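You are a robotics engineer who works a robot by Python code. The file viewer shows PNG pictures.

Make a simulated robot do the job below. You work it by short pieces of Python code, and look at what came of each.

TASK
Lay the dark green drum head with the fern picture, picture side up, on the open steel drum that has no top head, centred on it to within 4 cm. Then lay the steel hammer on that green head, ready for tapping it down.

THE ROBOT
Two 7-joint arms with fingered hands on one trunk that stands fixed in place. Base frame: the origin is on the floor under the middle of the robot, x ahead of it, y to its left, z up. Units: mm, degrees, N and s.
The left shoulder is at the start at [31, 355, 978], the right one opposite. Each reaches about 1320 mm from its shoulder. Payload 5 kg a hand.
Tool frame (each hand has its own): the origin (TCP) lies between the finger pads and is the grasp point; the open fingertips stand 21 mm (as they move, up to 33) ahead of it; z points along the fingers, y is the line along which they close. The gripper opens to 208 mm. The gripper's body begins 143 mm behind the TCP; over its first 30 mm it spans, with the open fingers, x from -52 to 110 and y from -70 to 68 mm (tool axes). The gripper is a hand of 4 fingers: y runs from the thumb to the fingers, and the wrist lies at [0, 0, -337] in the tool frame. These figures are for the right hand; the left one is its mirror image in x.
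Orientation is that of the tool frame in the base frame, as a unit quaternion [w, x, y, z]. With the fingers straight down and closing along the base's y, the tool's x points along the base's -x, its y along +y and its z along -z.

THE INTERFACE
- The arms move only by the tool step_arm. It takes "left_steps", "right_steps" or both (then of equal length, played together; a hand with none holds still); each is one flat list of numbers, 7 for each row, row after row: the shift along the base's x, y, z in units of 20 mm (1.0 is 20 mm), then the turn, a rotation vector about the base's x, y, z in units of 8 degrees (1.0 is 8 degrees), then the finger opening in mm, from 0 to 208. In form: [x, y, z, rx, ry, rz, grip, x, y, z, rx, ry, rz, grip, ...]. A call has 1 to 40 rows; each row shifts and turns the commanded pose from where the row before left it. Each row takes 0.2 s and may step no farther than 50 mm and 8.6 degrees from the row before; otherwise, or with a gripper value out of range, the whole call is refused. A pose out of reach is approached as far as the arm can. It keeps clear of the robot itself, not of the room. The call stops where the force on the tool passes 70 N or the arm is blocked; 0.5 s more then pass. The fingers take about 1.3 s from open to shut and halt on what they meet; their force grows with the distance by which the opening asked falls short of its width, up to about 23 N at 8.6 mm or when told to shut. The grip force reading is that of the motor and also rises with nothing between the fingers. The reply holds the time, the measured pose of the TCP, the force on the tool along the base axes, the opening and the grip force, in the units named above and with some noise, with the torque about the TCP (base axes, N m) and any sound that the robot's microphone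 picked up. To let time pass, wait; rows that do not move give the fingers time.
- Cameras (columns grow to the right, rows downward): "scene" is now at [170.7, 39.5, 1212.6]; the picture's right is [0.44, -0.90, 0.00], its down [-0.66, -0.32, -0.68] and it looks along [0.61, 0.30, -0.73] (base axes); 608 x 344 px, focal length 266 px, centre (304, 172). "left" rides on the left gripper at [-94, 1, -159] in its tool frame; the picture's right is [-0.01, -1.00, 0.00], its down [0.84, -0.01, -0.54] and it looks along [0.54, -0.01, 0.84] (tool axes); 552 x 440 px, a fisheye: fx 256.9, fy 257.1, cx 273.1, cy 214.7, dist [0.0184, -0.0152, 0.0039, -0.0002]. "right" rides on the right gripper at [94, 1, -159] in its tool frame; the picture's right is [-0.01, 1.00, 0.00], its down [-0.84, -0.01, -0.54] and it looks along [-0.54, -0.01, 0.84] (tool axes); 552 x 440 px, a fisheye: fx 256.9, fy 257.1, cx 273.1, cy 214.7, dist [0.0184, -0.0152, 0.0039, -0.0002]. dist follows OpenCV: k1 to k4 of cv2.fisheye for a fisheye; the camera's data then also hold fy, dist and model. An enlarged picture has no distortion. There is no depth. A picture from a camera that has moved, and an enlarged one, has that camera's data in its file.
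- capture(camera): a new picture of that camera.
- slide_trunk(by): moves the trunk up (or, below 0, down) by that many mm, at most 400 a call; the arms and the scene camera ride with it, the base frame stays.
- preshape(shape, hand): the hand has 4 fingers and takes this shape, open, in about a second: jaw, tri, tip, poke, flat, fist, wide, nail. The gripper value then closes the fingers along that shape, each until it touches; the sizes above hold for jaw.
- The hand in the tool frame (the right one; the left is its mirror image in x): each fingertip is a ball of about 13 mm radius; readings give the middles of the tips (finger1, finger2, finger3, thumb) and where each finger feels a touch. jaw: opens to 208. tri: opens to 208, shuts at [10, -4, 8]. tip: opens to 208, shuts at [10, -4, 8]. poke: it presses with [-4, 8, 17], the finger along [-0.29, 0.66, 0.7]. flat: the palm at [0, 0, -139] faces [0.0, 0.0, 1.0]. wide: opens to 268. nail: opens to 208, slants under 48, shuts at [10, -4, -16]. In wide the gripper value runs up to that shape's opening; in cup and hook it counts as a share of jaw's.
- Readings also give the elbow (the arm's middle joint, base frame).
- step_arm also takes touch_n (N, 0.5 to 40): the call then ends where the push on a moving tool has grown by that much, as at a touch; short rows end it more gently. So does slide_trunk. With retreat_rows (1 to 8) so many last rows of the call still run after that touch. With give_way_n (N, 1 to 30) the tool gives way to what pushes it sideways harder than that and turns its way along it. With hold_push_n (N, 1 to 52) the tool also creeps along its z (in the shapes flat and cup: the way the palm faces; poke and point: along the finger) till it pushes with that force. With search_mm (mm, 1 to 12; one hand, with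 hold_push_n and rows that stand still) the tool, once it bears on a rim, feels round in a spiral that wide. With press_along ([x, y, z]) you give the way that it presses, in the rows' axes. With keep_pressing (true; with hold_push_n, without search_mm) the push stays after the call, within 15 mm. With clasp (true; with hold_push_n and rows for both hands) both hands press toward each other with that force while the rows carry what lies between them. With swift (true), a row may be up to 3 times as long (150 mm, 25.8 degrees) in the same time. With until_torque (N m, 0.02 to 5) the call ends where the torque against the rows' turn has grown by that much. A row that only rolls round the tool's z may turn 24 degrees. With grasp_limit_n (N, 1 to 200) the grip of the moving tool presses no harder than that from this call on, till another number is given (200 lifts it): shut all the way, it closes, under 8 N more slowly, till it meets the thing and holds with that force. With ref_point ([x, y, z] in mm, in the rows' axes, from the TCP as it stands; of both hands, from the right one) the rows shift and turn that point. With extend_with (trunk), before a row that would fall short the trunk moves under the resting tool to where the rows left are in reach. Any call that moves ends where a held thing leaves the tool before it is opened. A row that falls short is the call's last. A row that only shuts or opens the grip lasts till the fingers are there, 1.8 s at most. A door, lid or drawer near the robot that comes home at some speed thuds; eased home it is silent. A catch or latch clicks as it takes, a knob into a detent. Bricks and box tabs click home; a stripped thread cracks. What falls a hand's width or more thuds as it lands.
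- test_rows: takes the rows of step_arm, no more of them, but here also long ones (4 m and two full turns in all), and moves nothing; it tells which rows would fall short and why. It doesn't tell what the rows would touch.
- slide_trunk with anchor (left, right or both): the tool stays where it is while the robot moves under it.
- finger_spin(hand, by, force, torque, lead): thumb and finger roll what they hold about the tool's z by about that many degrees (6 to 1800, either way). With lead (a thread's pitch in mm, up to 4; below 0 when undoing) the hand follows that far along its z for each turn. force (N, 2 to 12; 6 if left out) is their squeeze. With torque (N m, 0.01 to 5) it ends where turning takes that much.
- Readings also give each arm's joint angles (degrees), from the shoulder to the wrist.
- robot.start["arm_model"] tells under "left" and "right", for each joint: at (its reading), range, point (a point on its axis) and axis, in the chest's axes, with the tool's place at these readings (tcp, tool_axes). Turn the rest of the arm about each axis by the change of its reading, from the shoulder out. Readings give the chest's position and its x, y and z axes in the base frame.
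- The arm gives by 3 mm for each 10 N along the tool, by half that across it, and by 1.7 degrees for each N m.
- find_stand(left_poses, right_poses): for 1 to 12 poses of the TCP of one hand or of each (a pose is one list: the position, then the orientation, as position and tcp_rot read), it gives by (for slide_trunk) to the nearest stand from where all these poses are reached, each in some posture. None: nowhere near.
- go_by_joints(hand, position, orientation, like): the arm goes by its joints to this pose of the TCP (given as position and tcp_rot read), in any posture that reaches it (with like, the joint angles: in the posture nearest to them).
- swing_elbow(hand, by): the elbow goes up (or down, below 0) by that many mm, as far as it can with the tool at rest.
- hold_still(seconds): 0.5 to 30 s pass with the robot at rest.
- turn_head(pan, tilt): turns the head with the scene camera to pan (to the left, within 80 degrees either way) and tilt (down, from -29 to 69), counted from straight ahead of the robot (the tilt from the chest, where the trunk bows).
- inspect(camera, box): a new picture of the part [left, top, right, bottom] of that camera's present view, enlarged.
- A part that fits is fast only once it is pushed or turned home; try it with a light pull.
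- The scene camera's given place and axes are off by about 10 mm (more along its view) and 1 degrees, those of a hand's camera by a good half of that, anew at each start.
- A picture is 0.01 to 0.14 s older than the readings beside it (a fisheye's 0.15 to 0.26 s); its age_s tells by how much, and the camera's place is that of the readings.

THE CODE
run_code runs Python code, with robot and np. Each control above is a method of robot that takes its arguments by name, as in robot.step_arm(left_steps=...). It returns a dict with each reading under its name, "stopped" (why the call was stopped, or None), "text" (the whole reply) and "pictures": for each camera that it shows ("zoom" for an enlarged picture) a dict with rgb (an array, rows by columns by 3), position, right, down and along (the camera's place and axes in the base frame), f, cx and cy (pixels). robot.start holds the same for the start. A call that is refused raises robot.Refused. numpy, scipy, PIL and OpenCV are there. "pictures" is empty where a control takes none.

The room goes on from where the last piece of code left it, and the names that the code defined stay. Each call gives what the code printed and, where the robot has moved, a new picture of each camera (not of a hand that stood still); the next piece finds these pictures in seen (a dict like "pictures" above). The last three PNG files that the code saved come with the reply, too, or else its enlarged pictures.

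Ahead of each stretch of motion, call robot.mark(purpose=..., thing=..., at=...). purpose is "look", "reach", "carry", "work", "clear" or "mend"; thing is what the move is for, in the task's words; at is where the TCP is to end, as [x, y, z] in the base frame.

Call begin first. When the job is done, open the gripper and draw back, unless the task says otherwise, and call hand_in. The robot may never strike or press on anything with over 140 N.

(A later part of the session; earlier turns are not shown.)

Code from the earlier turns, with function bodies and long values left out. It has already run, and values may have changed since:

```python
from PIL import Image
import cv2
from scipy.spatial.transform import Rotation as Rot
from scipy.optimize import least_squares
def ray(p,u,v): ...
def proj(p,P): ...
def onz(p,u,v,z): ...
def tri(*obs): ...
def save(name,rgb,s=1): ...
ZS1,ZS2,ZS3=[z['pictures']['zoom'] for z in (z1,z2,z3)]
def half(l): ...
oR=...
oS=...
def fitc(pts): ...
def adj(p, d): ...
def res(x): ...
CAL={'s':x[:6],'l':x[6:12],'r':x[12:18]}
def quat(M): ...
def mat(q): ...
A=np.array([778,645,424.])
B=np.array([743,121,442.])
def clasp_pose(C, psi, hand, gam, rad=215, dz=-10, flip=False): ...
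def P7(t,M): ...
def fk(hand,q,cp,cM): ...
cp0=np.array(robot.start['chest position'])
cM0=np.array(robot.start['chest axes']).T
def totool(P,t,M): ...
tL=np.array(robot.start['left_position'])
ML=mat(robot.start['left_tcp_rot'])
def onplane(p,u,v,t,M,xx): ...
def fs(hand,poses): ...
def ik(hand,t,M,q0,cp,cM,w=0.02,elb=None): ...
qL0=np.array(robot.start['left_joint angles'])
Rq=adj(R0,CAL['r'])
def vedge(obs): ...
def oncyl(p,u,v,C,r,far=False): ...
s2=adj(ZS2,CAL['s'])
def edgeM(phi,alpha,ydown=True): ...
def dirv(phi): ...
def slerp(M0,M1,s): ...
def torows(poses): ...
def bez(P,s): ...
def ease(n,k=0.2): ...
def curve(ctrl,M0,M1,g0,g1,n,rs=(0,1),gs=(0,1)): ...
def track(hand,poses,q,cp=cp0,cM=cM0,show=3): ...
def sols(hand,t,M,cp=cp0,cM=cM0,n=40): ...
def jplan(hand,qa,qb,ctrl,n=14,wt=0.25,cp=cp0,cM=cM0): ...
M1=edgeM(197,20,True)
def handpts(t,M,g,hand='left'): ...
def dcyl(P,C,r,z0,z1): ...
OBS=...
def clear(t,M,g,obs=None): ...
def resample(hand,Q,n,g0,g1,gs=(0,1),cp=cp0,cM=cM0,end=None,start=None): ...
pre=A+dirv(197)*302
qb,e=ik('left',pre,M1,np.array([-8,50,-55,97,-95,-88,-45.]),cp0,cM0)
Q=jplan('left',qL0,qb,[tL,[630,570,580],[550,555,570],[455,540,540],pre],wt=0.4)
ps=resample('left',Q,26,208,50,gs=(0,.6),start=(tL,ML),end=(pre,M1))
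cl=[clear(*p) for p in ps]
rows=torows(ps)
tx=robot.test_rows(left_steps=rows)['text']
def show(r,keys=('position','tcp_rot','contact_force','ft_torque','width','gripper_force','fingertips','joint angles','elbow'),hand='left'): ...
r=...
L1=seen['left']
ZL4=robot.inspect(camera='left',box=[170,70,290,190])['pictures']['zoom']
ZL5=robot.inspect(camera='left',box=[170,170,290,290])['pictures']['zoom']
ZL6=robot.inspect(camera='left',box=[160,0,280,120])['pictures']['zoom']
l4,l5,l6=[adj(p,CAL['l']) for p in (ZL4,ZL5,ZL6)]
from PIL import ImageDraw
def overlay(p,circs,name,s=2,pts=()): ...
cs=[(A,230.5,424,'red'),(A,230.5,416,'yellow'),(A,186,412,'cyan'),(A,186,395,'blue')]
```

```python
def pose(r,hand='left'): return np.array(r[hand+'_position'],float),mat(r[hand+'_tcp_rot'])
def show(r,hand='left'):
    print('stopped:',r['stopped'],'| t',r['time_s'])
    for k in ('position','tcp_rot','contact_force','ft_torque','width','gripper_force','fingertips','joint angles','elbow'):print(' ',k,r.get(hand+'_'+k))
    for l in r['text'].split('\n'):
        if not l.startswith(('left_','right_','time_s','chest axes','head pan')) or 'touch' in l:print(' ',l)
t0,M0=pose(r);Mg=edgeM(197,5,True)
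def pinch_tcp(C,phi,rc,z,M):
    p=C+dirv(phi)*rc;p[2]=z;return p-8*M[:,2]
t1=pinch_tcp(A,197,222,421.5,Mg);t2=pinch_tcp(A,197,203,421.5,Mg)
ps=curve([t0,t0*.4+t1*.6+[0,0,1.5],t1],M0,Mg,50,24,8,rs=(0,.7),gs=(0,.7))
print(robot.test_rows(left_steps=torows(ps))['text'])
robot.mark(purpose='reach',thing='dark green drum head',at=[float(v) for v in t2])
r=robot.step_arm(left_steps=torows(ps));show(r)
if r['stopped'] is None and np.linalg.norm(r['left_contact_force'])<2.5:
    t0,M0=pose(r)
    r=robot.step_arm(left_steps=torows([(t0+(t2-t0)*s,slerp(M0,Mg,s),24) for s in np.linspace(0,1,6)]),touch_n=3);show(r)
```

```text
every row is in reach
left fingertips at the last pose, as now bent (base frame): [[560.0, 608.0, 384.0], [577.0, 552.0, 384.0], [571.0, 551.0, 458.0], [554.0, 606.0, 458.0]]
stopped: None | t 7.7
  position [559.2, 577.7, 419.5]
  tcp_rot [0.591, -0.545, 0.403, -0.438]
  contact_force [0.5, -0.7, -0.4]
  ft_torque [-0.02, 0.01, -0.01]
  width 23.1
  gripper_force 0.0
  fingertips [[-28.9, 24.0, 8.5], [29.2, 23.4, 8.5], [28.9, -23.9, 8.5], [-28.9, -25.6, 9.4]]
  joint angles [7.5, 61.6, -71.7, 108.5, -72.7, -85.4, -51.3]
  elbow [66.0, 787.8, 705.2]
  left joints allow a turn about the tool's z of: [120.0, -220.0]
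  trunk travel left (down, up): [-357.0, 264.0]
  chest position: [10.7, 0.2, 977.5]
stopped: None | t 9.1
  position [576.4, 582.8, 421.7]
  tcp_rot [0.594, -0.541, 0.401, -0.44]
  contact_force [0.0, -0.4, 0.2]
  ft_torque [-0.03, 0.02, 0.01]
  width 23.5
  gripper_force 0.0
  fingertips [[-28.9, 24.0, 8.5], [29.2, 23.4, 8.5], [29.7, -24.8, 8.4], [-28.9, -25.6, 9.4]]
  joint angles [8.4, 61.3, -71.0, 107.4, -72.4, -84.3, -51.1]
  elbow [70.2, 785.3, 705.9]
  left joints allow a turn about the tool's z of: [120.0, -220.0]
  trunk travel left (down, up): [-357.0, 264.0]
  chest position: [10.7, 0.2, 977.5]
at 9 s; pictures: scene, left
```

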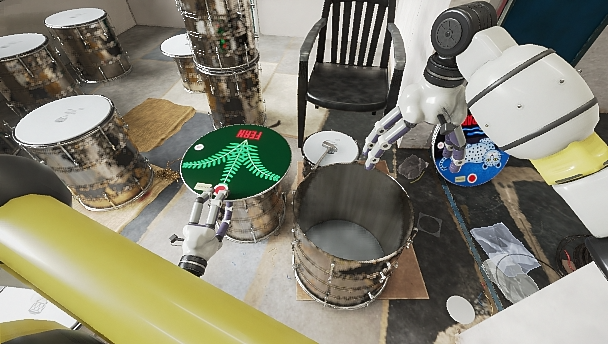

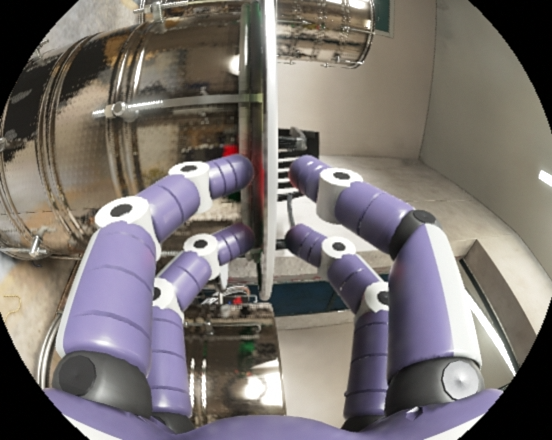

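```python
L2=seen['left'];C2=seen['scene']
ZS10=robot.inspect(camera='scene',box=[180,165,260,225])['pictures']['zoom']
ZL7=robot.inspect(camera='left',box=[200,140,350,310])['pictures']['zoom']
t0,M0=pose(r)
tips=t0+np.array(r['left_fingertips'])@M0.T;print(tips,np.linalg.norm(tips[:,:2]-A[:2],axis=1))
overlay(adj(ZS10,CAL['s']),[(A,230.5,423.5,'red')],'a.png',pts=tips)
overlay(adj(ZL7,CAL['l']),[(A,230.5,423.5,'red'),(A,188,402,'cyan')],'b.png',pts=tips)
```

```text
[[578.21 613.57 398.6 ]
 [595.08 557.97 399.18]
 [590.84 556.14 447.16]
 [574.67 612.47 448.07]] [202.24 202.57 207.18 205.92]
at 9 s; pictures: a.png, b.png
```

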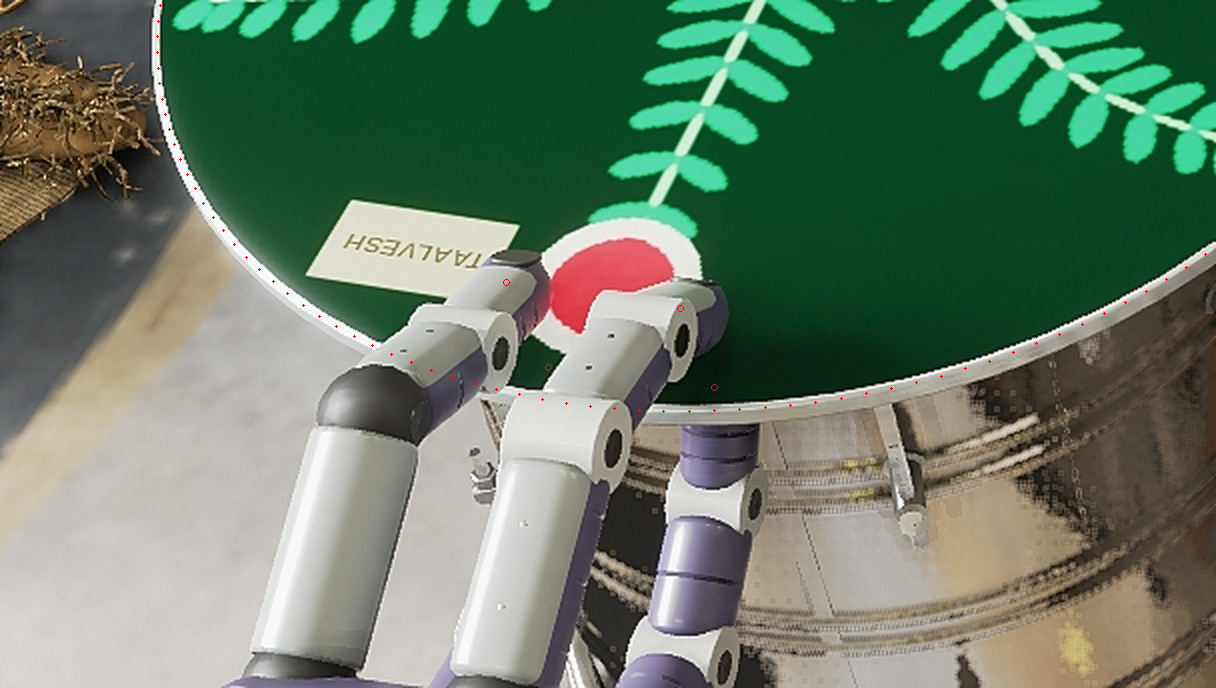

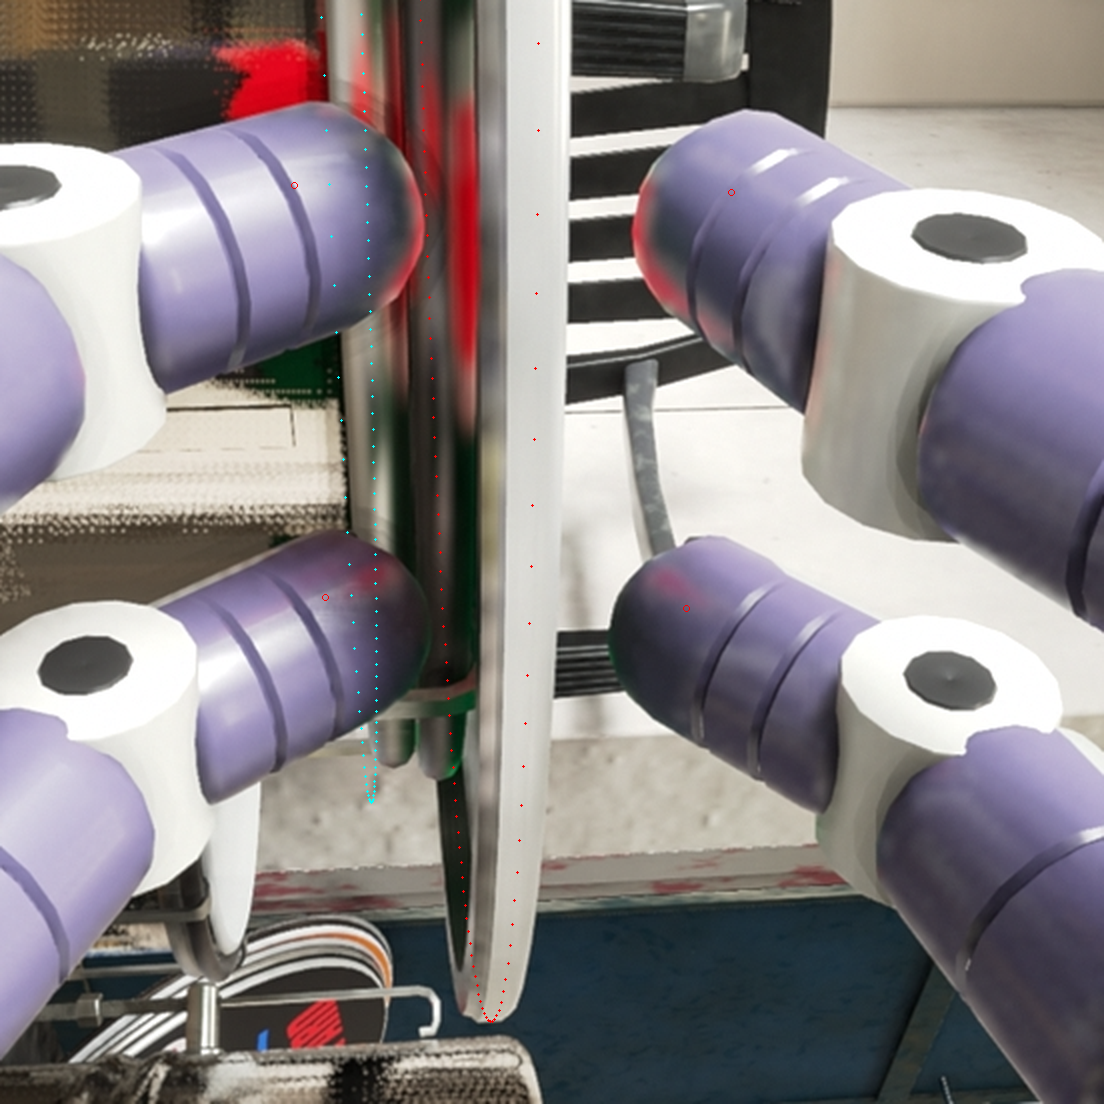

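```python
r=robot.step_arm(left_steps=[0,0,0,0,0,0,0]);show(r)
t0,M0=pose(r)
robot.mark(purpose='carry',thing='dark green drum head',at=[530,200,445])
Mc=edgeM(197,20,True);pc=t0+8*M0[:,2]
ps=[(pc+[0,0,35*s]-8*slerp(M0,Mc,s)[:,2],slerp(M0,Mc,s),0) for s in ease(8)]
r=robot.step_arm(left_steps=torows(ps)+[0]*14);show(r)
```

```text
stopped: None | t 10.6
  position [576.7, 583.1, 421.9]
  tcp_rot [0.594, -0.542, 0.401, -0.439]
  contact_force [0.7, 0.7, 0.7]
  ft_torque [0.03, 0.07, 0.08]
  width 0.0
  gripper_force 22.6
  fingertips [[-28.8, 11.8, 7.5], [29.2, 11.3, 7.7], [29.7, -11.1, 8.5], [-28.7, -10.5, 8.1]]
  joint angles [8.4, 61.4, -71.0, 107.5, -72.3, -84.3, -51.1]
  elbow [71.8, 786.4, 706.0]
  left_touch: [[-30.0, 1.2, 8.7], [29.7, 1.2, 8.4], [29.4, -2.0, 7.8], [-28.5, -1.1, 7.1]]
  left joints allow a turn about the tool's z of: [120.0, -220.0]
  trunk travel left (down, up): [-357.0, 264.0]
  chest position: [10.8, 0.2, 977.5]
stopped: None | t 12.9
  position [575.6, 581.9, 454.1]
  tcp_rot [0.656, -0.465, 0.344, -0.485]
  contact_force [0.5, 1.3, -1.8]
  ft_torque [-0.18, 0.41, -0.01]
  width 0.0
  gripper_force 23.2
  fingertips [[-29.1, 11.4, 6.4], [28.6, 10.4, 7.8], [28.6, -12.9, 8.2], [-29.1, -12.5, 9.3]]
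  joint angles [9.7, 57.0, -71.6, 99.3, -83.6, -92.4, -47.2]
  elbow [79.6, 764.1, 674.8]
  left_touch: [[-30.2, 2.9, 10.9], [28.8, 2.2, 11.9], [29.8, -4.6, 4.9], [-29.0, -2.4, 4.7]]
  left joints allow a turn about the tool's z of: [120.0, -210.0]
  trunk travel left (down, up): [-357.0, 264.0]
  chest position: [10.9, 0.3, 977.6]
at 13 s; pictures: scene, left
```

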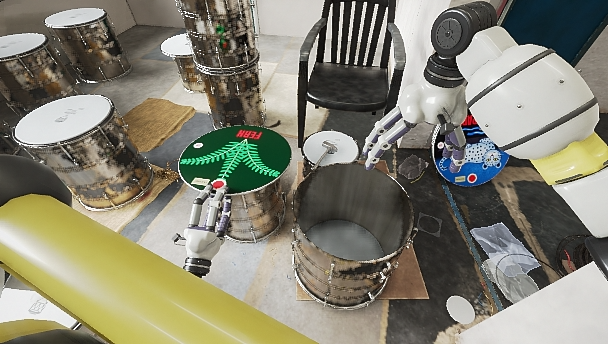

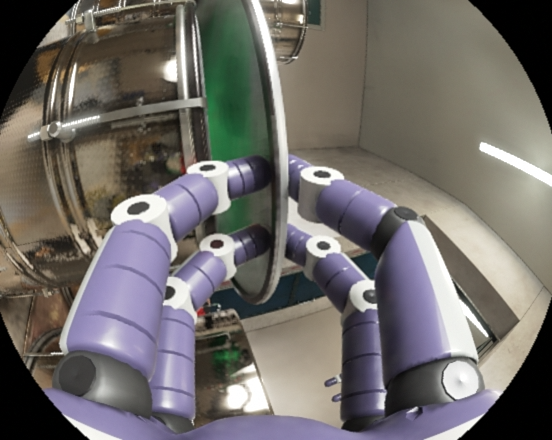

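```python
L3=seen['left'];C3=seen['scene']
ZL8=robot.inspect(camera='left',box=[150,0,350,200])['pictures']['zoom']
ZL9=robot.inspect(camera='left',box=[180,170,330,320])['pictures']['zoom']
ZS11=robot.inspect(camera='scene',box=[165,115,305,210])['pictures']['zoom']
def green_edge(p):
    hsv=cv2.cvtColor(p['rgb'],cv2.COLOR_RGB2HSV)
    m=((hsv[...,0]>55)&(hsv[...,0]<90)&(hsv[...,1]>110)&(hsv[...,2]>20)).astype(np.uint8)
    m=cv2.morphologyEx(m,cv2.MORPH_OPEN,np.ones((3,3)));m=cv2.morphologyEx(m,cv2.MORPH_CLOSE,np.ones((7,7)))
    cs,_=cv2.findContours(m,cv2.RETR_EXTERNAL,cv2.CHAIN_APPROX_NONE);c=max(cs,key=cv2.contourArea)[:,0]
    hull=cv2.convexHull(c);keep=[q for q in c if cv2.pointPolygonTest(hull,(float(q[0]),float(q[1])),True)<1.2]
    return np.array(keep,float)[::6]
def fit_disc(p,E,x0,rad,pin=None,flat=False):
    D=np.array([ray(p,u,v) for u,v in E]);o=np.array(p['position'])
    def f(x):
        n=np.array([x[3],x[4],1.]);n/=np.linalg.norm(n)
        P=o+D*(((x[:3]-o)@n)/(D@n))[:,None];r_=np.linalg.norm(P-x[:3],axis=1)-rad
        if pin is not None:r_=np.r_[r_,5*((pin-x[:3])@n+3)]
        if flat:r_=np.r_[r_,1e4*x[3],1e4*x[4]]
        return r_
    s=least_squares(f,x0,loss='soft_l1',x_scale=[1,1,1,.01,.01]);return s.x,np.std(s.fun)
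E=green_edge(ZS1);s1=adj(ZS1,CAL['s']);print(fitc([onz(s1,u,v,423.8) for u,v in E]))
t0,M0=pose(r);pc=t0+8*M0[:,2]
x_,e=fit_disc(adj(ZS11,CAL['s']),green_edge(ZS11),np.r_[A,0,0],227.5,pin=pc);print(x_,e,np.degrees(np.arctan(x_[3:])))
```

```text
(array([779.78, 645.85]), np.float64(227.6), np.float64(1.4))
[776.74 642.92 442.25   0.09   0.03] 0.9930711864558314 [4.99 1.71]
at 13 s; pictures: 159_zoom.png, 160_zoom.png, 161_zoom.png
```

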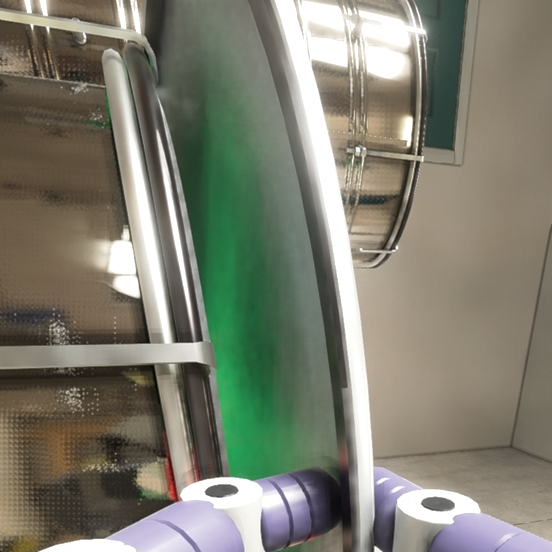

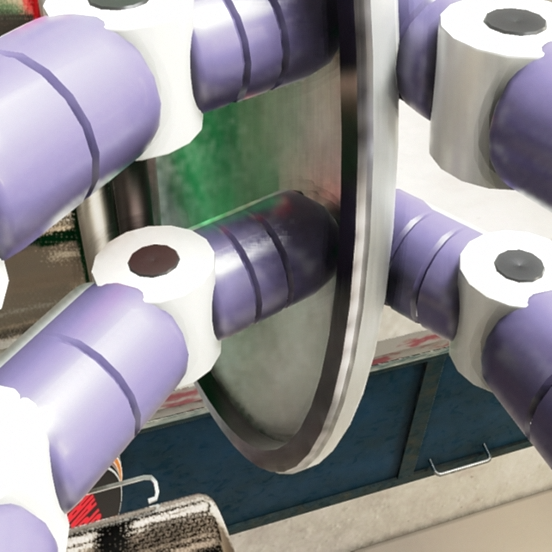

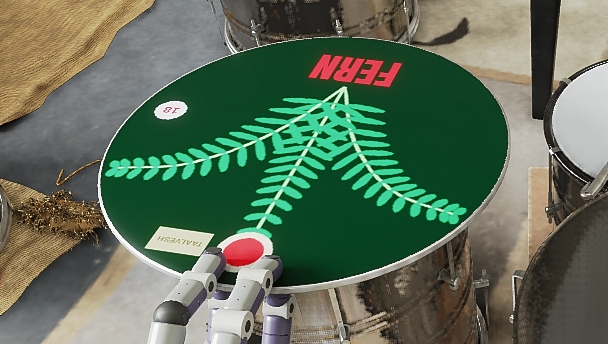

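```python
Mc=edgeM(197,26,True)
ps=[(pc+np.array([0,-10*s*s,62*s])-8*slerp(M0,Mc,min(1,1.4*s))[:,2],slerp(M0,Mc,min(1,1.4*s)),0) for s in ease(9,.3)]
print(robot.test_rows(left_steps=torows(ps))['text'])
r=robot.step_arm(left_steps=torows(ps)+[0]*14);show(r)
def discpose(r,box,x0):
    Z=robot.inspect(camera='scene',box=box)['pictures']['zoom']
    t0,M0=pose(r);pc=t0+8*M0[:,2]
    x_,e=fit_disc(adj(Z,CAL['s']),green_edge(Z),np.r_[x0,0,0],227.5,pin=pc)
    print('disc',x_[:3],'fit',e,'tilt x,y',np.degrees(np.arctan(x_[3:])),'pinch dist',np.linalg.norm(pc-x_[:3]),'in tool',(x_[:3]-t0)@M0);return x_
x_=discpose(r,[160,100,305,205],A+[0,0,90])
```

```text
every row is in reach
left fingertips at the last pose, as now bent (base frame): [[578.0, 604.0, 509.0], [595.0, 548.0, 510.0], [586.0, 545.0, 531.0], [570.0, 601.0, 531.0]]
stopped: None | t 15.3
  position [575.8, 572.3, 515.3]
  tcp_rot [0.684, -0.424, 0.311, -0.505]
  contact_force [-0.2, 0.2, -1.4]
  ft_torque [-0.17, 0.52, -0.02]
  width 0.0
  gripper_force 23.3
  fingertips [[-29.1, 11.4, 6.4], [28.6, 10.4, 7.8], [29.6, -12.9, 8.7], [-29.1, -12.5, 9.3]]
  joint angles [10.2, 57.8, -70.0, 101.8, -88.2, -95.3, -49.4]
  elbow [86.2, 767.3, 679.2]
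  left_touch: [[-30.1, 2.8, 11.8], [28.8, 3.7, 11.6], [29.3, -3.5, 4.6], [-29.4, -4.1, 4.3]]
  left joints allow a turn about the tool's z of: [120.0, -220.0]
  trunk travel left (down, up): [-357.0, 264.0]
  chest position: [10.8, 0.3, 977.6]
disc [778.17 633.27 526.53] fit 1.0562106474518798 tilt x,y [-1.2  -0.23] pinch dist 204.34120504653322 in tool [  1.71  84.36 194.11]
at 15 s; pictures: scene, left, 164_zoom.png
```

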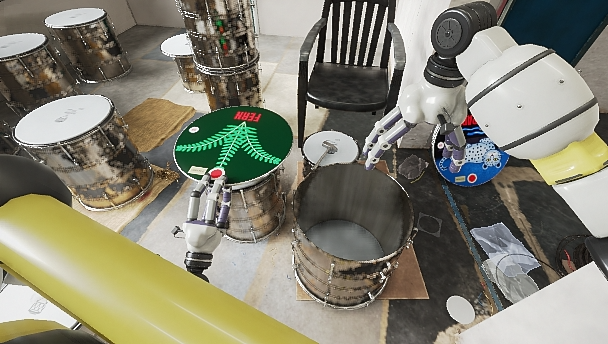

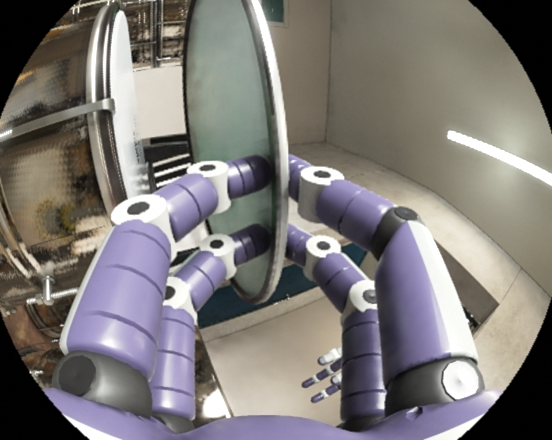

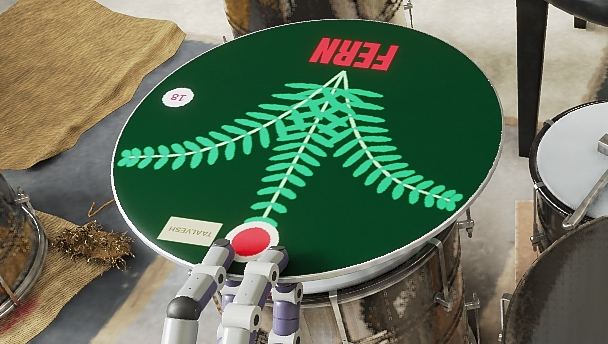

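```python
l7=adj(ZL7,CAL['l']);print('rim height',oncyl(l7,266,540,B,211),oncyl(l7,267,550,B,211))
def handpts(t,M,g,hand='left'):
    y=g/2+13;f=g/208
    ch=[np.array([42,-135.]),np.array([66+20*f,-60-15*f]),np.array([43+59*f,-19-9*f]),np.array([y,8.])]
    pts=[]
    for sx in(-29,29):
        for sy in(-1,1):
            for i,(a,b) in enumerate(zip(ch[:-1],ch[1:])):
                for s in(.5,1):
                    c=a+(b-a)*s;pts.append([sx,sy*c[0],c[1],13 if i==2 else 16])
    for z in(-160,-200):
        for sx in(-25,25):
            for sy in(-40,40):pts.append([sx,sy,z,33])
    pts.append([-94 if hand=='left' else 94,0,-159,22]);pts+= [[0,0,-260,50],[0,0,-337,75]]
    pts=np.array(pts,float);return t+pts[:,:3]@M.T,pts[:,3]
OBS['open']=(B,213,0,443)
for i,a in enumerate((93,138,183,228)):OBS['h%d'%a]=(B+dirv(a)*222,16,250,430)
t0,M0=pose(r);pc=t0+8*M0[:,2]
# keep the commanded pitch: turn about the vertical only
Mb=Rot.from_euler('z',-37,degrees=True).as_matrix()@M0
pb=B+dirv(160)*243;pb[2]=490
ps=[]
for s in ease(24,.3):
    M=slerp(M0,Mb,s);ps.append((bez([pc,pc+[-35,-130,5],pb+[0,90,40],pb],s)-8*M[:,2],M,0))
cl=[clear(*p) for p in ps];print({k:min(c[k] for c in cl) for k in cl[0]})
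rows=torows(ps);tx=robot.test_rows(left_steps=rows)['text'];print(tx)
track('left',ps,np.array(r['left_joint angles']),show=6)
if 'every row' in tx:
    r=robot.step_arm(left_steps=rows+[0]*14);show(r)
    x_=discpose(r,[265,135,425,270],B+[-30,10,50])
```

```text
rim height (array([807.16, 322.01, 445.33]), 72.3) (array([792.35, 326.15, 444.58]), 76.5)
{'disc': -6, 'supp': 30, 'open': 20, 'nl': 198, 'small': 402, 'h93': 168, 'h138': 32, 'h183': 40, 'h228': 209}
every row is in reach
left fingertips at the last pose, as now bent (base frame): [[529.0, 230.0, 481.0], [509.0, 176.0, 481.0], [500.0, 179.0, 503.0], [521.0, 233.0, 502.0]]
0 [576. 572. 515.] [ 10.  58. -70. 102. -88. -95. -49.] 0.0 elb [ 84. 767. 681.] wr [288. 483. 365.]
6 [557. 501. 518.] [ 10.  56. -73. 105. -94. -93. -51.] 0.0 elb [ 83. 760. 671.] wr [261. 446. 367.]
12 [528. 374. 518.] [  11.   52.  -78.  107. -102.  -88.  -53.] 0.0 elb [ 88. 737. 644.] wr [227. 381. 367.]
18 [511. 260. 504.] [  13.   47.  -82.  106. -108.  -82.  -51.] 0.0 elb [106. 705. 614.] wr [217. 328. 353.]
24 [508. 207. 486.] [  15.   44.  -85.  102. -111.  -78.  -48.] 0.0 elb [121. 686. 599.] wr [224. 308. 336.]
stopped: None | t 20.6
  position [509.2, 208.0, 485.7]
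  tcp_rot [-0.488, 0.301, -0.431, 0.697]
  contact_force [0.0, 0.3, -2.8]
  ft_torque [0.15, 0.45, -0.06]
  width 0.0
  gripper_force 23.1
  fingertips [[-29.1, 11.4, 6.4], [28.6, 10.4, 7.8], [29.2, -12.3, 7.9], [-29.1, -12.5, 9.3]]
  joint angles [15.7, 44.7, -85.1, 102.4, -111.2, -78.1, -47.6]
  elbow [122.9, 685.5, 601.9]
  left_touch: [[-31.4, 2.5, 12.2], [29.4, 3.1, 11.7], [29.0, -4.2, 3.8], [-29.2, -4.1, 4.2]]
  left joints allow a turn about the tool's z of: [130.0, -220.0]
  trunk travel left (down, up): [-357.0, 264.0]
  chest position: [10.8, 0.3, 977.9]
disc [710.63 134.69 497.71] fit 1.1560596385128117 tilt x,y [-1.43  0.28] pinch dist 207.37612452643083 in tool [ -0.18  85.17 197.08]
at 21 s; pictures: scene, left, 168_zoom.png
```

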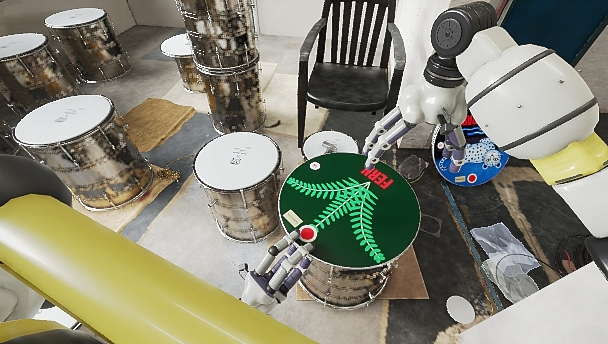

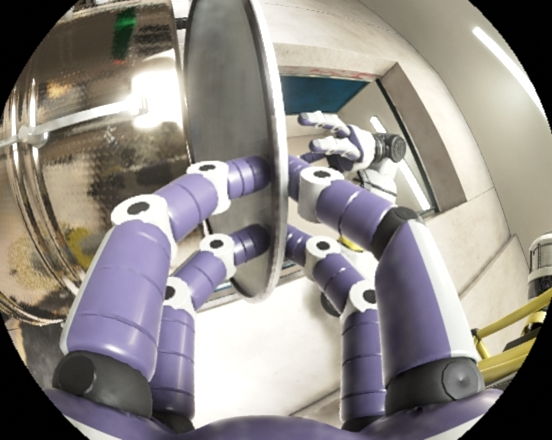

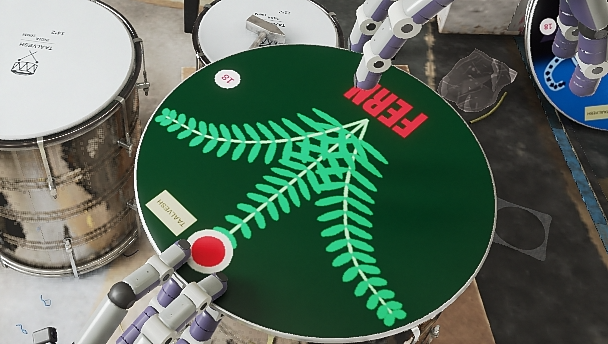

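```python
L4=seen['left'];C4=seen['scene']
ZL10=robot.inspect(camera='left',box=[110,0,310,200])['pictures']['zoom']
ZL11=robot.inspect(camera='left',box=[110,160,310,360])['pictures']['zoom']
cs=[(B,211,443,'red'),(B,211,350,'cyan'),(x_,230.5,x_[2]-3,'yellow')]
overlay(adj(ZL10,CAL['l']),cs,'a.png');overlay(adj(ZL11,CAL['l']),cs,'b.png')
```

```text
at 21 s; pictures: a.png, b.png
```

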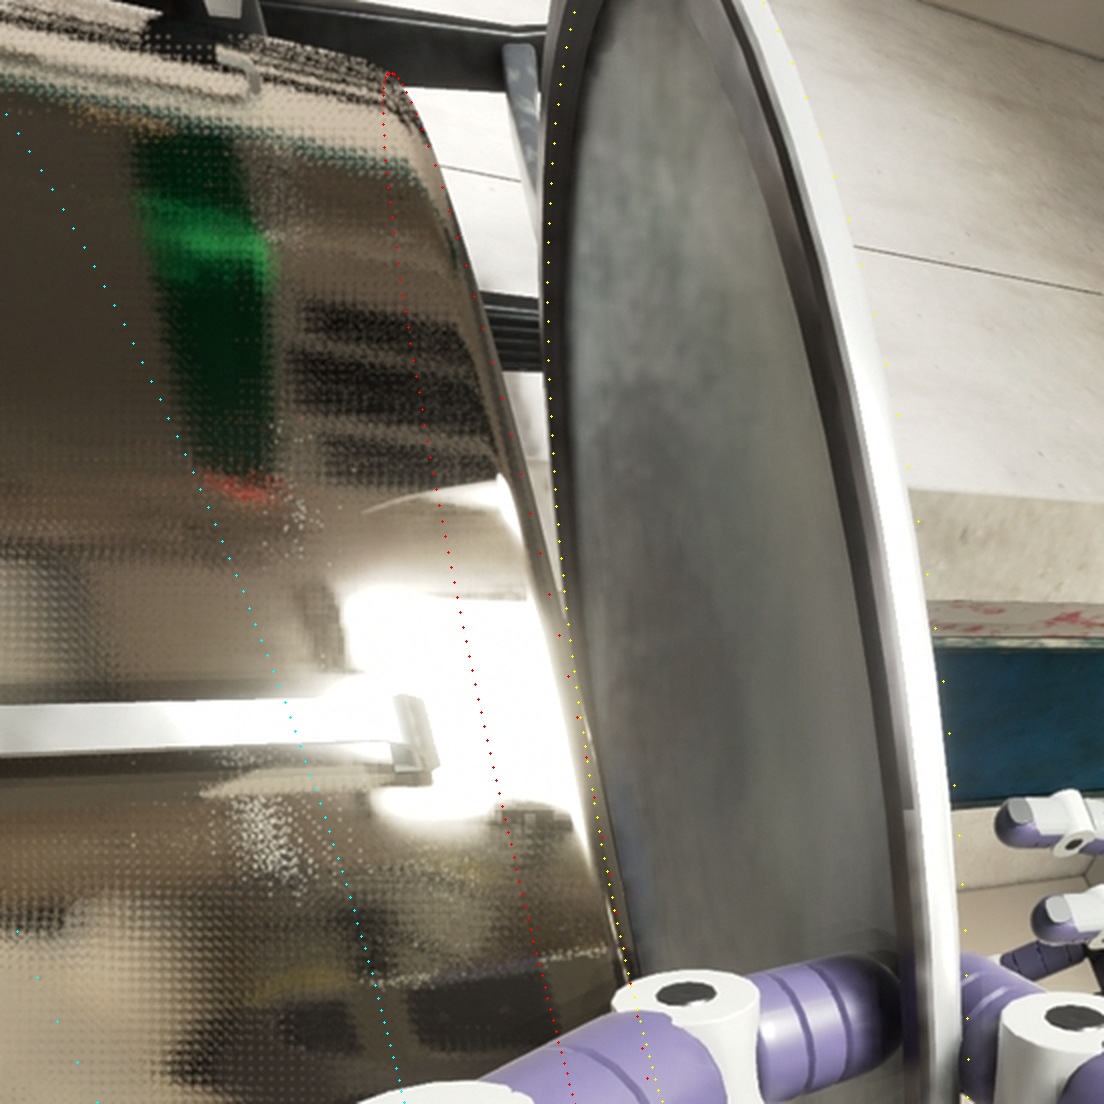

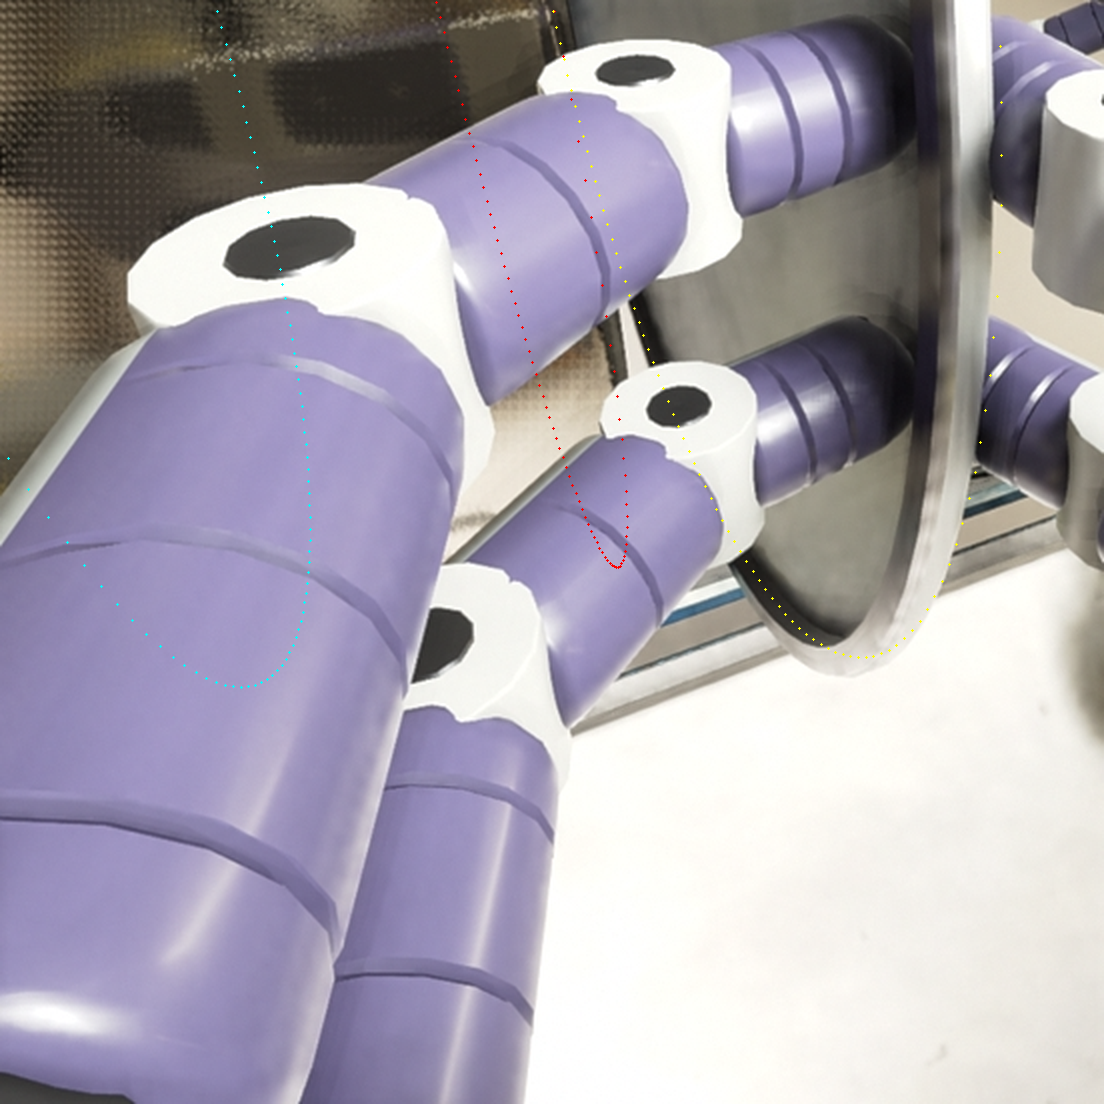

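```python
t0,M0=pose(r);pc=t0+8*M0[:,2]
Ml=Rot.from_rotvec(np.radians(1.3)*dirv(70)).as_matrix()@M0
print('pitch',np.degrees(np.arcsin(M0[2,2])),np.degrees(np.arcsin(Ml[2,2])))
p1=pc+np.array([4.5,-3,0]);p1[2]=460
ps=[(pc+(p1-pc)*s-8*slerp(M0,Ml,s)[:,2],slerp(M0,Ml,s),0) for s in ease(5,.3)]
r=robot.step_arm(left_steps=torows(ps));show(r)
if r['stopped'] is None:
    r=robot.step_arm(left_steps=[0,0,-2/20,0,0,0,0]*10,touch_n=2.5);show(r)
t0,M0=pose(r);print('pinch',t0+8*M0[:,2])
x_=discpose(r,[265,140,425,275],B+[-30,10,0])
```

```text
pitch 26.58019933668009 25.280200378567173
stopped: None | t 22.0
  position [513.7, 203.5, 458.5]
  tcp_rot [-0.484, 0.306, -0.437, 0.693]
  contact_force [0.2, 0.3, -3.5]
  ft_torque [0.17, 0.46, 0.03]
  width 0.0
  gripper_force 23.1
  fingertips [[-28.2, 12.6, 7.4], [28.6, 10.4, 7.8], [29.2, -12.3, 7.9], [-29.1, -12.5, 9.3]]
  joint angles [15.8, 42.8, -85.6, 98.7, -110.9, -78.5, -45.9]
  elbow [124.6, 675.1, 592.4]
  left_touch: [[-30.1, 3.4, 11.7], [29.2, 2.6, 12.4], [29.8, -3.3, 4.1], [-29.0, -2.8, 5.8]]
  left joints allow a turn about the tool's z of: [130.0, -220.0]
  trunk travel left (down, up): [-357.0, 264.0]
  chest position: [11.2, 0.8, 979.4]
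stopped: stopped in row 10 (left hand): the force on the tool changed by as much as was asked; the commanded pose now lies on the row's line, as far along as the tool got | t 24.7
  position [514.0, 202.6, 440.7]
  tcp_rot [-0.485, 0.306, -0.438, 0.693]
  contact_force [-1.4, 0.6, 0.7]
  ft_torque [0.16, 0.35, 0.01]
  width 0.0
  gripper_force 22.9
  fingertips [[-28.2, 12.6, 7.4], [29.3, 10.5, 7.5], [29.2, -12.3, 7.9], [-29.1, -12.5, 9.3]]
  joint angles [15.5, 41.8, -85.7, 96.0, -111.5, -79.2, -44.6]
  elbow [123.5, 667.8, 583.6]
  left_touch: [[-29.0, 3.3, 11.4], [28.8, 2.6, 11.1], [29.5, -3.6, 4.0], [-28.9, -3.0, 5.1]]
  left joints allow a turn about the tool's z of: [130.0, -220.0]
  trunk travel left (down, up): [-357.0, 264.0]
  chest position: [11.0, 0.7, 979.4]
  stopped in row 10 (left hand): the force on the tool changed by as much as was asked; the commanded pose now lies on the row's line, as far along as the tool got
pinch [520.79 200.12 444.14]
disc [715.76 131.62 451.96] fit 1.1959481107937093 tilt x,y [-1.33  0.09] pinch dist 206.80044249977715 in tool [ -2.52  81.7  197.96]
at 25 s; pictures: scene, left, 174_zoom.png
```

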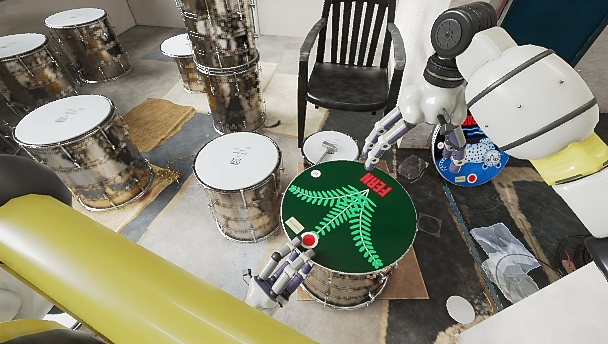

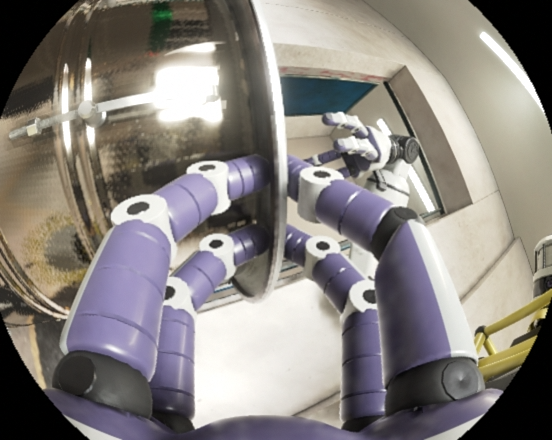

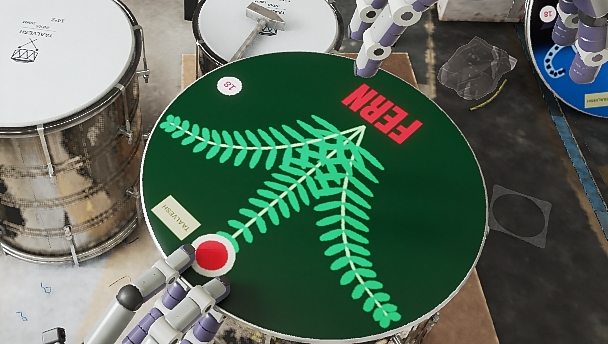

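```python
t0,M0=pose(r);pc=t0+8*M0[:,2];o=dirv(160)
Mp=edgeM(160,18,True)
way=[(0,0,.4,0),(0,0,.6,10),(2,0,.8,24),(6,0,1,30),(16,0,1,30),(32,0,1,30),(46,2,1,30),(54,8,1,30),(57,17,1,30),(56,24,1,30),(55,26,1,30)]
ps=[(t0,M0,0)]+[(pc+o*a+[0,0,b]-8*slerp(M0,Mp,s)[:,2],slerp(M0,Mp,s),g) for a,b,s,g in way]
OBS['disc']=(x_,231,439,447)
print([ (clear(*p,obs=['disc','open','h138','h183'])) for p in ps[3:]])
rows=torows(ps);tx=robot.test_rows(left_steps=rows)['text'];print(tx)
robot.mark(purpose='carry',thing='dark green drum head',at=[float(v) for v in ps[-1][0]])
r=robot.step_arm(left_steps=rows);show(r)
def discflat(z):
    Z=robot.inspect(camera='scene',box=[265,140,425,280])['pictures']['zoom'];q=adj(Z,CAL['s'])
    c,rad,e=fitc([onz(q,u,v,z) for u,v in green_edge(Z)]);print('head centre',c,'r',rad,'fit',e,'off',c-B[:2]);return c,Z
c,Z=discflat(446)
t0,M0=pose(r);tips=t0+np.array(r['left_fingertips'])@M0.T;print(tips,np.linalg.norm(tips[:,:2]-c,axis=1))
```

```text
[{'disc': 5, 'open': 5, 'h138': 31, 'h183': 32}, {'disc': 8, 'open': 8, 'h138': 33, 'h183': 34}, {'disc': 8, 'open': 18, 'h138': 38, 'h183': 39}, {'disc': 8, 'open': 34, 'h138': 48, 'h183': 49}, {'disc': 11, 'open': 48, 'h138': 58, 'h183': 59}, {'disc': 13, 'open': 56, 'h138': 64, 'h183': 66}, {'disc': 12, 'open': 59, 'h138': 67, 'h183': 68}, {'disc': 11, 'open': 58, 'h138': 67, 'h183': 68}, {'disc': 10, 'open': 57, 'h138': 66, 'h183': 68}]
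every row is in reach
left fingertips at the last pose, as now bent (base frame): [[480.0, 247.0, 459.0], [461.0, 192.0, 460.0], [454.0, 194.0, 482.0], [475.0, 249.0, 482.0]]
stopped: None | t 27.1
  position [460.0, 222.4, 468.9]
  tcp_rot [-0.465, 0.34, -0.482, 0.66]
  contact_force [0.8, -0.3, 0.0]
  ft_torque [0.0, 0.01, 0.0]
  width 31.9
  gripper_force 0.1
  fingertips [[-29.0, 27.8, 7.4], [28.7, 27.1, 7.9], [29.7, -27.6, 8.3], [-29.5, -27.7, 7.8]]
  joint angles [11.5, 49.5, -86.6, 109.6, -106.8, -75.6, -52.5]
  elbow [90.8, 716.4, 625.5]
  left joints allow a turn about the tool's z of: [120.0, -220.0]
  trunk travel left (down, up): [-357.0, 264.0]
  chest position: [10.9, 0.6, 979.6]
head centre [721.  133.9] r 230.5 fit 1.4 off [-22.   12.9]
[[484.34 244.49 444.65]
 [465.19 190.06 445.5 ]
 [449.57 194.61 497.73]
 [468.99 250.53 497.64]] [261.22 261.89 278.14 277.69]
at 27 s; pictures: scene, left, 178_zoom.png
```

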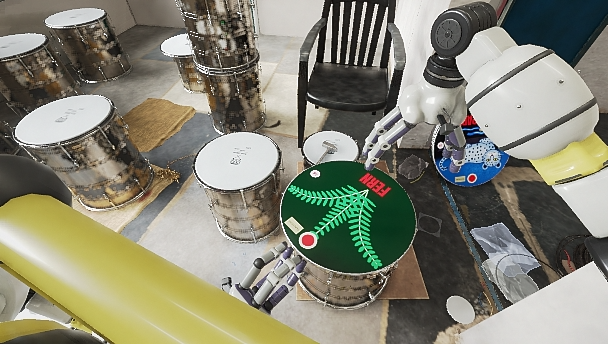

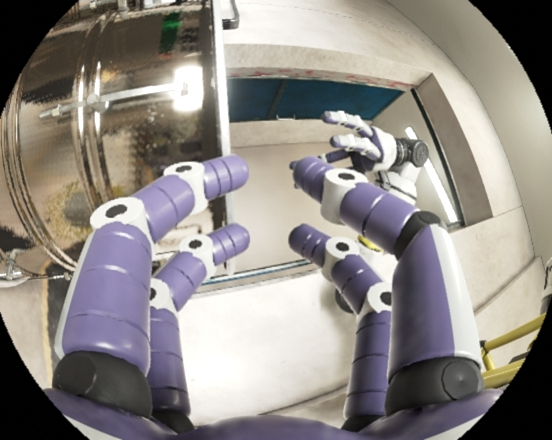

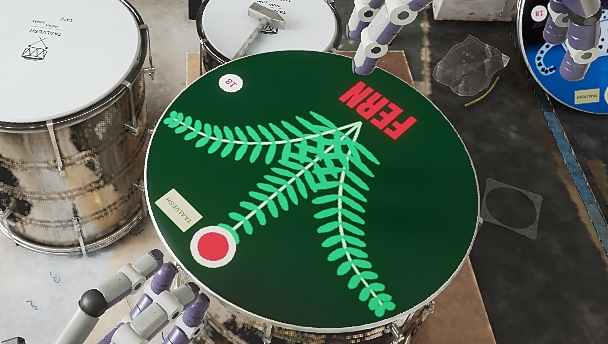

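```python
L5=seen['left']
ZL12=robot.inspect(camera='left',box=[160,0,290,150])['pictures']['zoom']
ZL13=robot.inspect(camera='left',box=[160,150,290,300])['pictures']['zoom']
for z in (446,450,454):discflat(z)
cc=np.array([716,132,0])
cs=[(B,211,443,'red'),(cc,230.5,446,'yellow')]
overlay(adj(ZL12,CAL['l']),cs,'a.png');overlay(adj(ZL13,CAL['l']),cs,'b.png')
```

```text
head centre [721.   133.96] r 230.5 fit 1.5 off [-22.    12.96]
head centre [718.09 133.4 ] r 229.3 fit 1.4 off [-24.91  12.4 ]
head centre [715.02 132.93] r 228.2 fit 1.3 off [-27.98  11.93]
at 27 s; pictures: a.png, b.png
```

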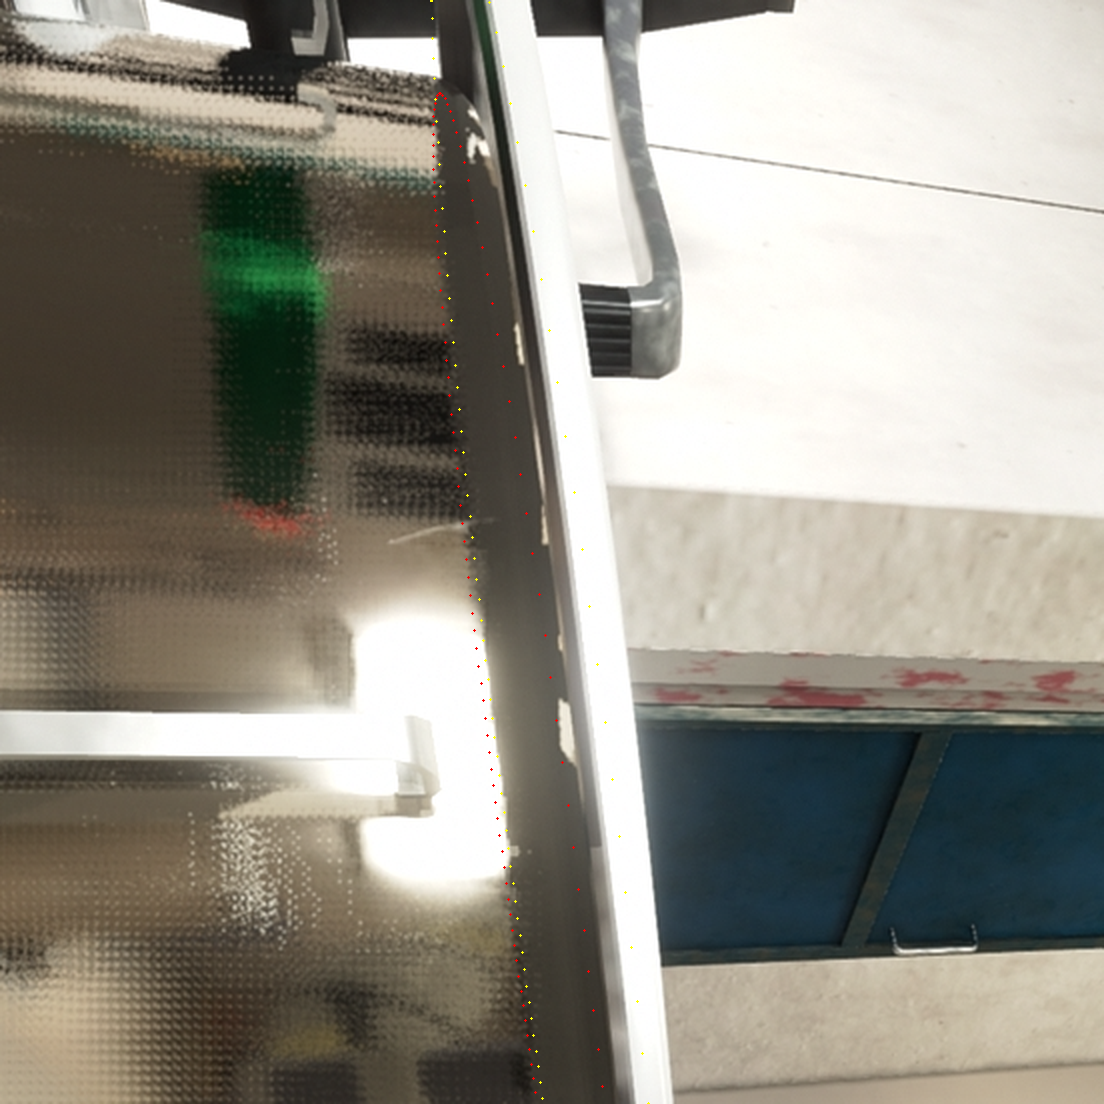

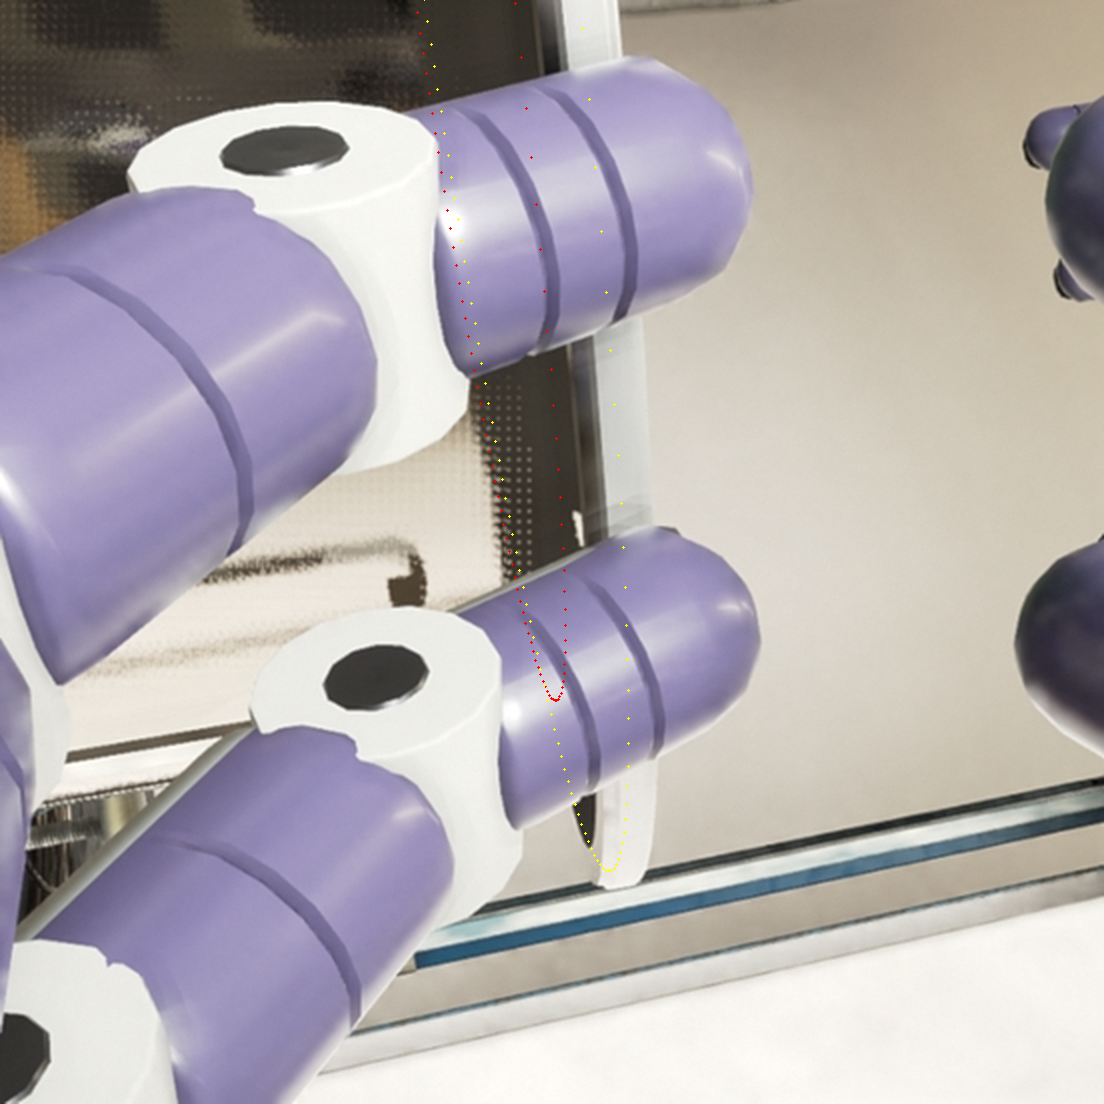

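```python
cB,rB,_=fitc([onz(s2,u,v,444) for u,v in oS]);print('rim scene',cB,rB);print('rim right',fitc([onz(Rq,u,v,444) for u,v in oR]))
Bc=np.array([742.,121.]);c=np.array([718.,133.3])
mid=tips[:2].mean(0);d=dirv(160)[:2]
touch=c+d*np.sqrt(243.5**2-29**2);goal=Bc+d*np.sqrt(243.5**2-29**2);print(mid,touch,goal)
w1=t0+np.r_[touch+d*1-mid[:2],2];w2=t0+np.r_[goal-mid[:2],2]
ps=[(t0+(w1-t0)*s,M0,30) for s in np.linspace(0,1,4)]+[(w1+(w2-w1)*s,M0,30) for s in np.linspace(0,1,7)[1:]]
robot.mark(purpose='work',thing='dark green drum head',at=[float(v) for v in w2])
r=robot.step_arm(left_steps=torows(ps),touch_n=8);show(r)
c,Z=discflat(450)
```

```text
rim scene [741.66 121.17] 210.3
rim right (array([741.46, 119.64]), np.float64(207.8), np.float64(1.9))
[474.77 217.27 445.07] [490.81 215.99] [514.81 203.69]
stopped: None | t 29.4
  position [500.9, 208.1, 469.6]
  tcp_rot [-0.465, 0.339, -0.481, 0.661]
  contact_force [-0.7, 0.7, 0.7]
  ft_torque [0.02, 0.01, 0.0]
  width 30.7
  gripper_force 0.0
  fingertips [[-28.4, 26.7, 8.6], [29.1, 27.0, 8.8], [29.7, -27.6, 8.3], [-29.5, -27.7, 7.8]]
  joint angles [13.6, 47.7, -84.7, 108.2, -104.8, -72.7, -52.2]
  elbow [103.4, 706.6, 616.7]
  left_touch: [[-25.5, 32.6, 19.3], [27.0, 34.8, 19.2], -, -]
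  left joints allow a turn about the tool's z of: [120.0, -220.0]
  trunk travel left (down, up): [-357.0, 264.0]
  chest position: [11.0, 0.7, 979.6]
head centre [743.55 122.03] r 227.4 fit 0.9 off [0.55 1.03]
at 29 s; pictures: scene, left, 186_zoom.png
```

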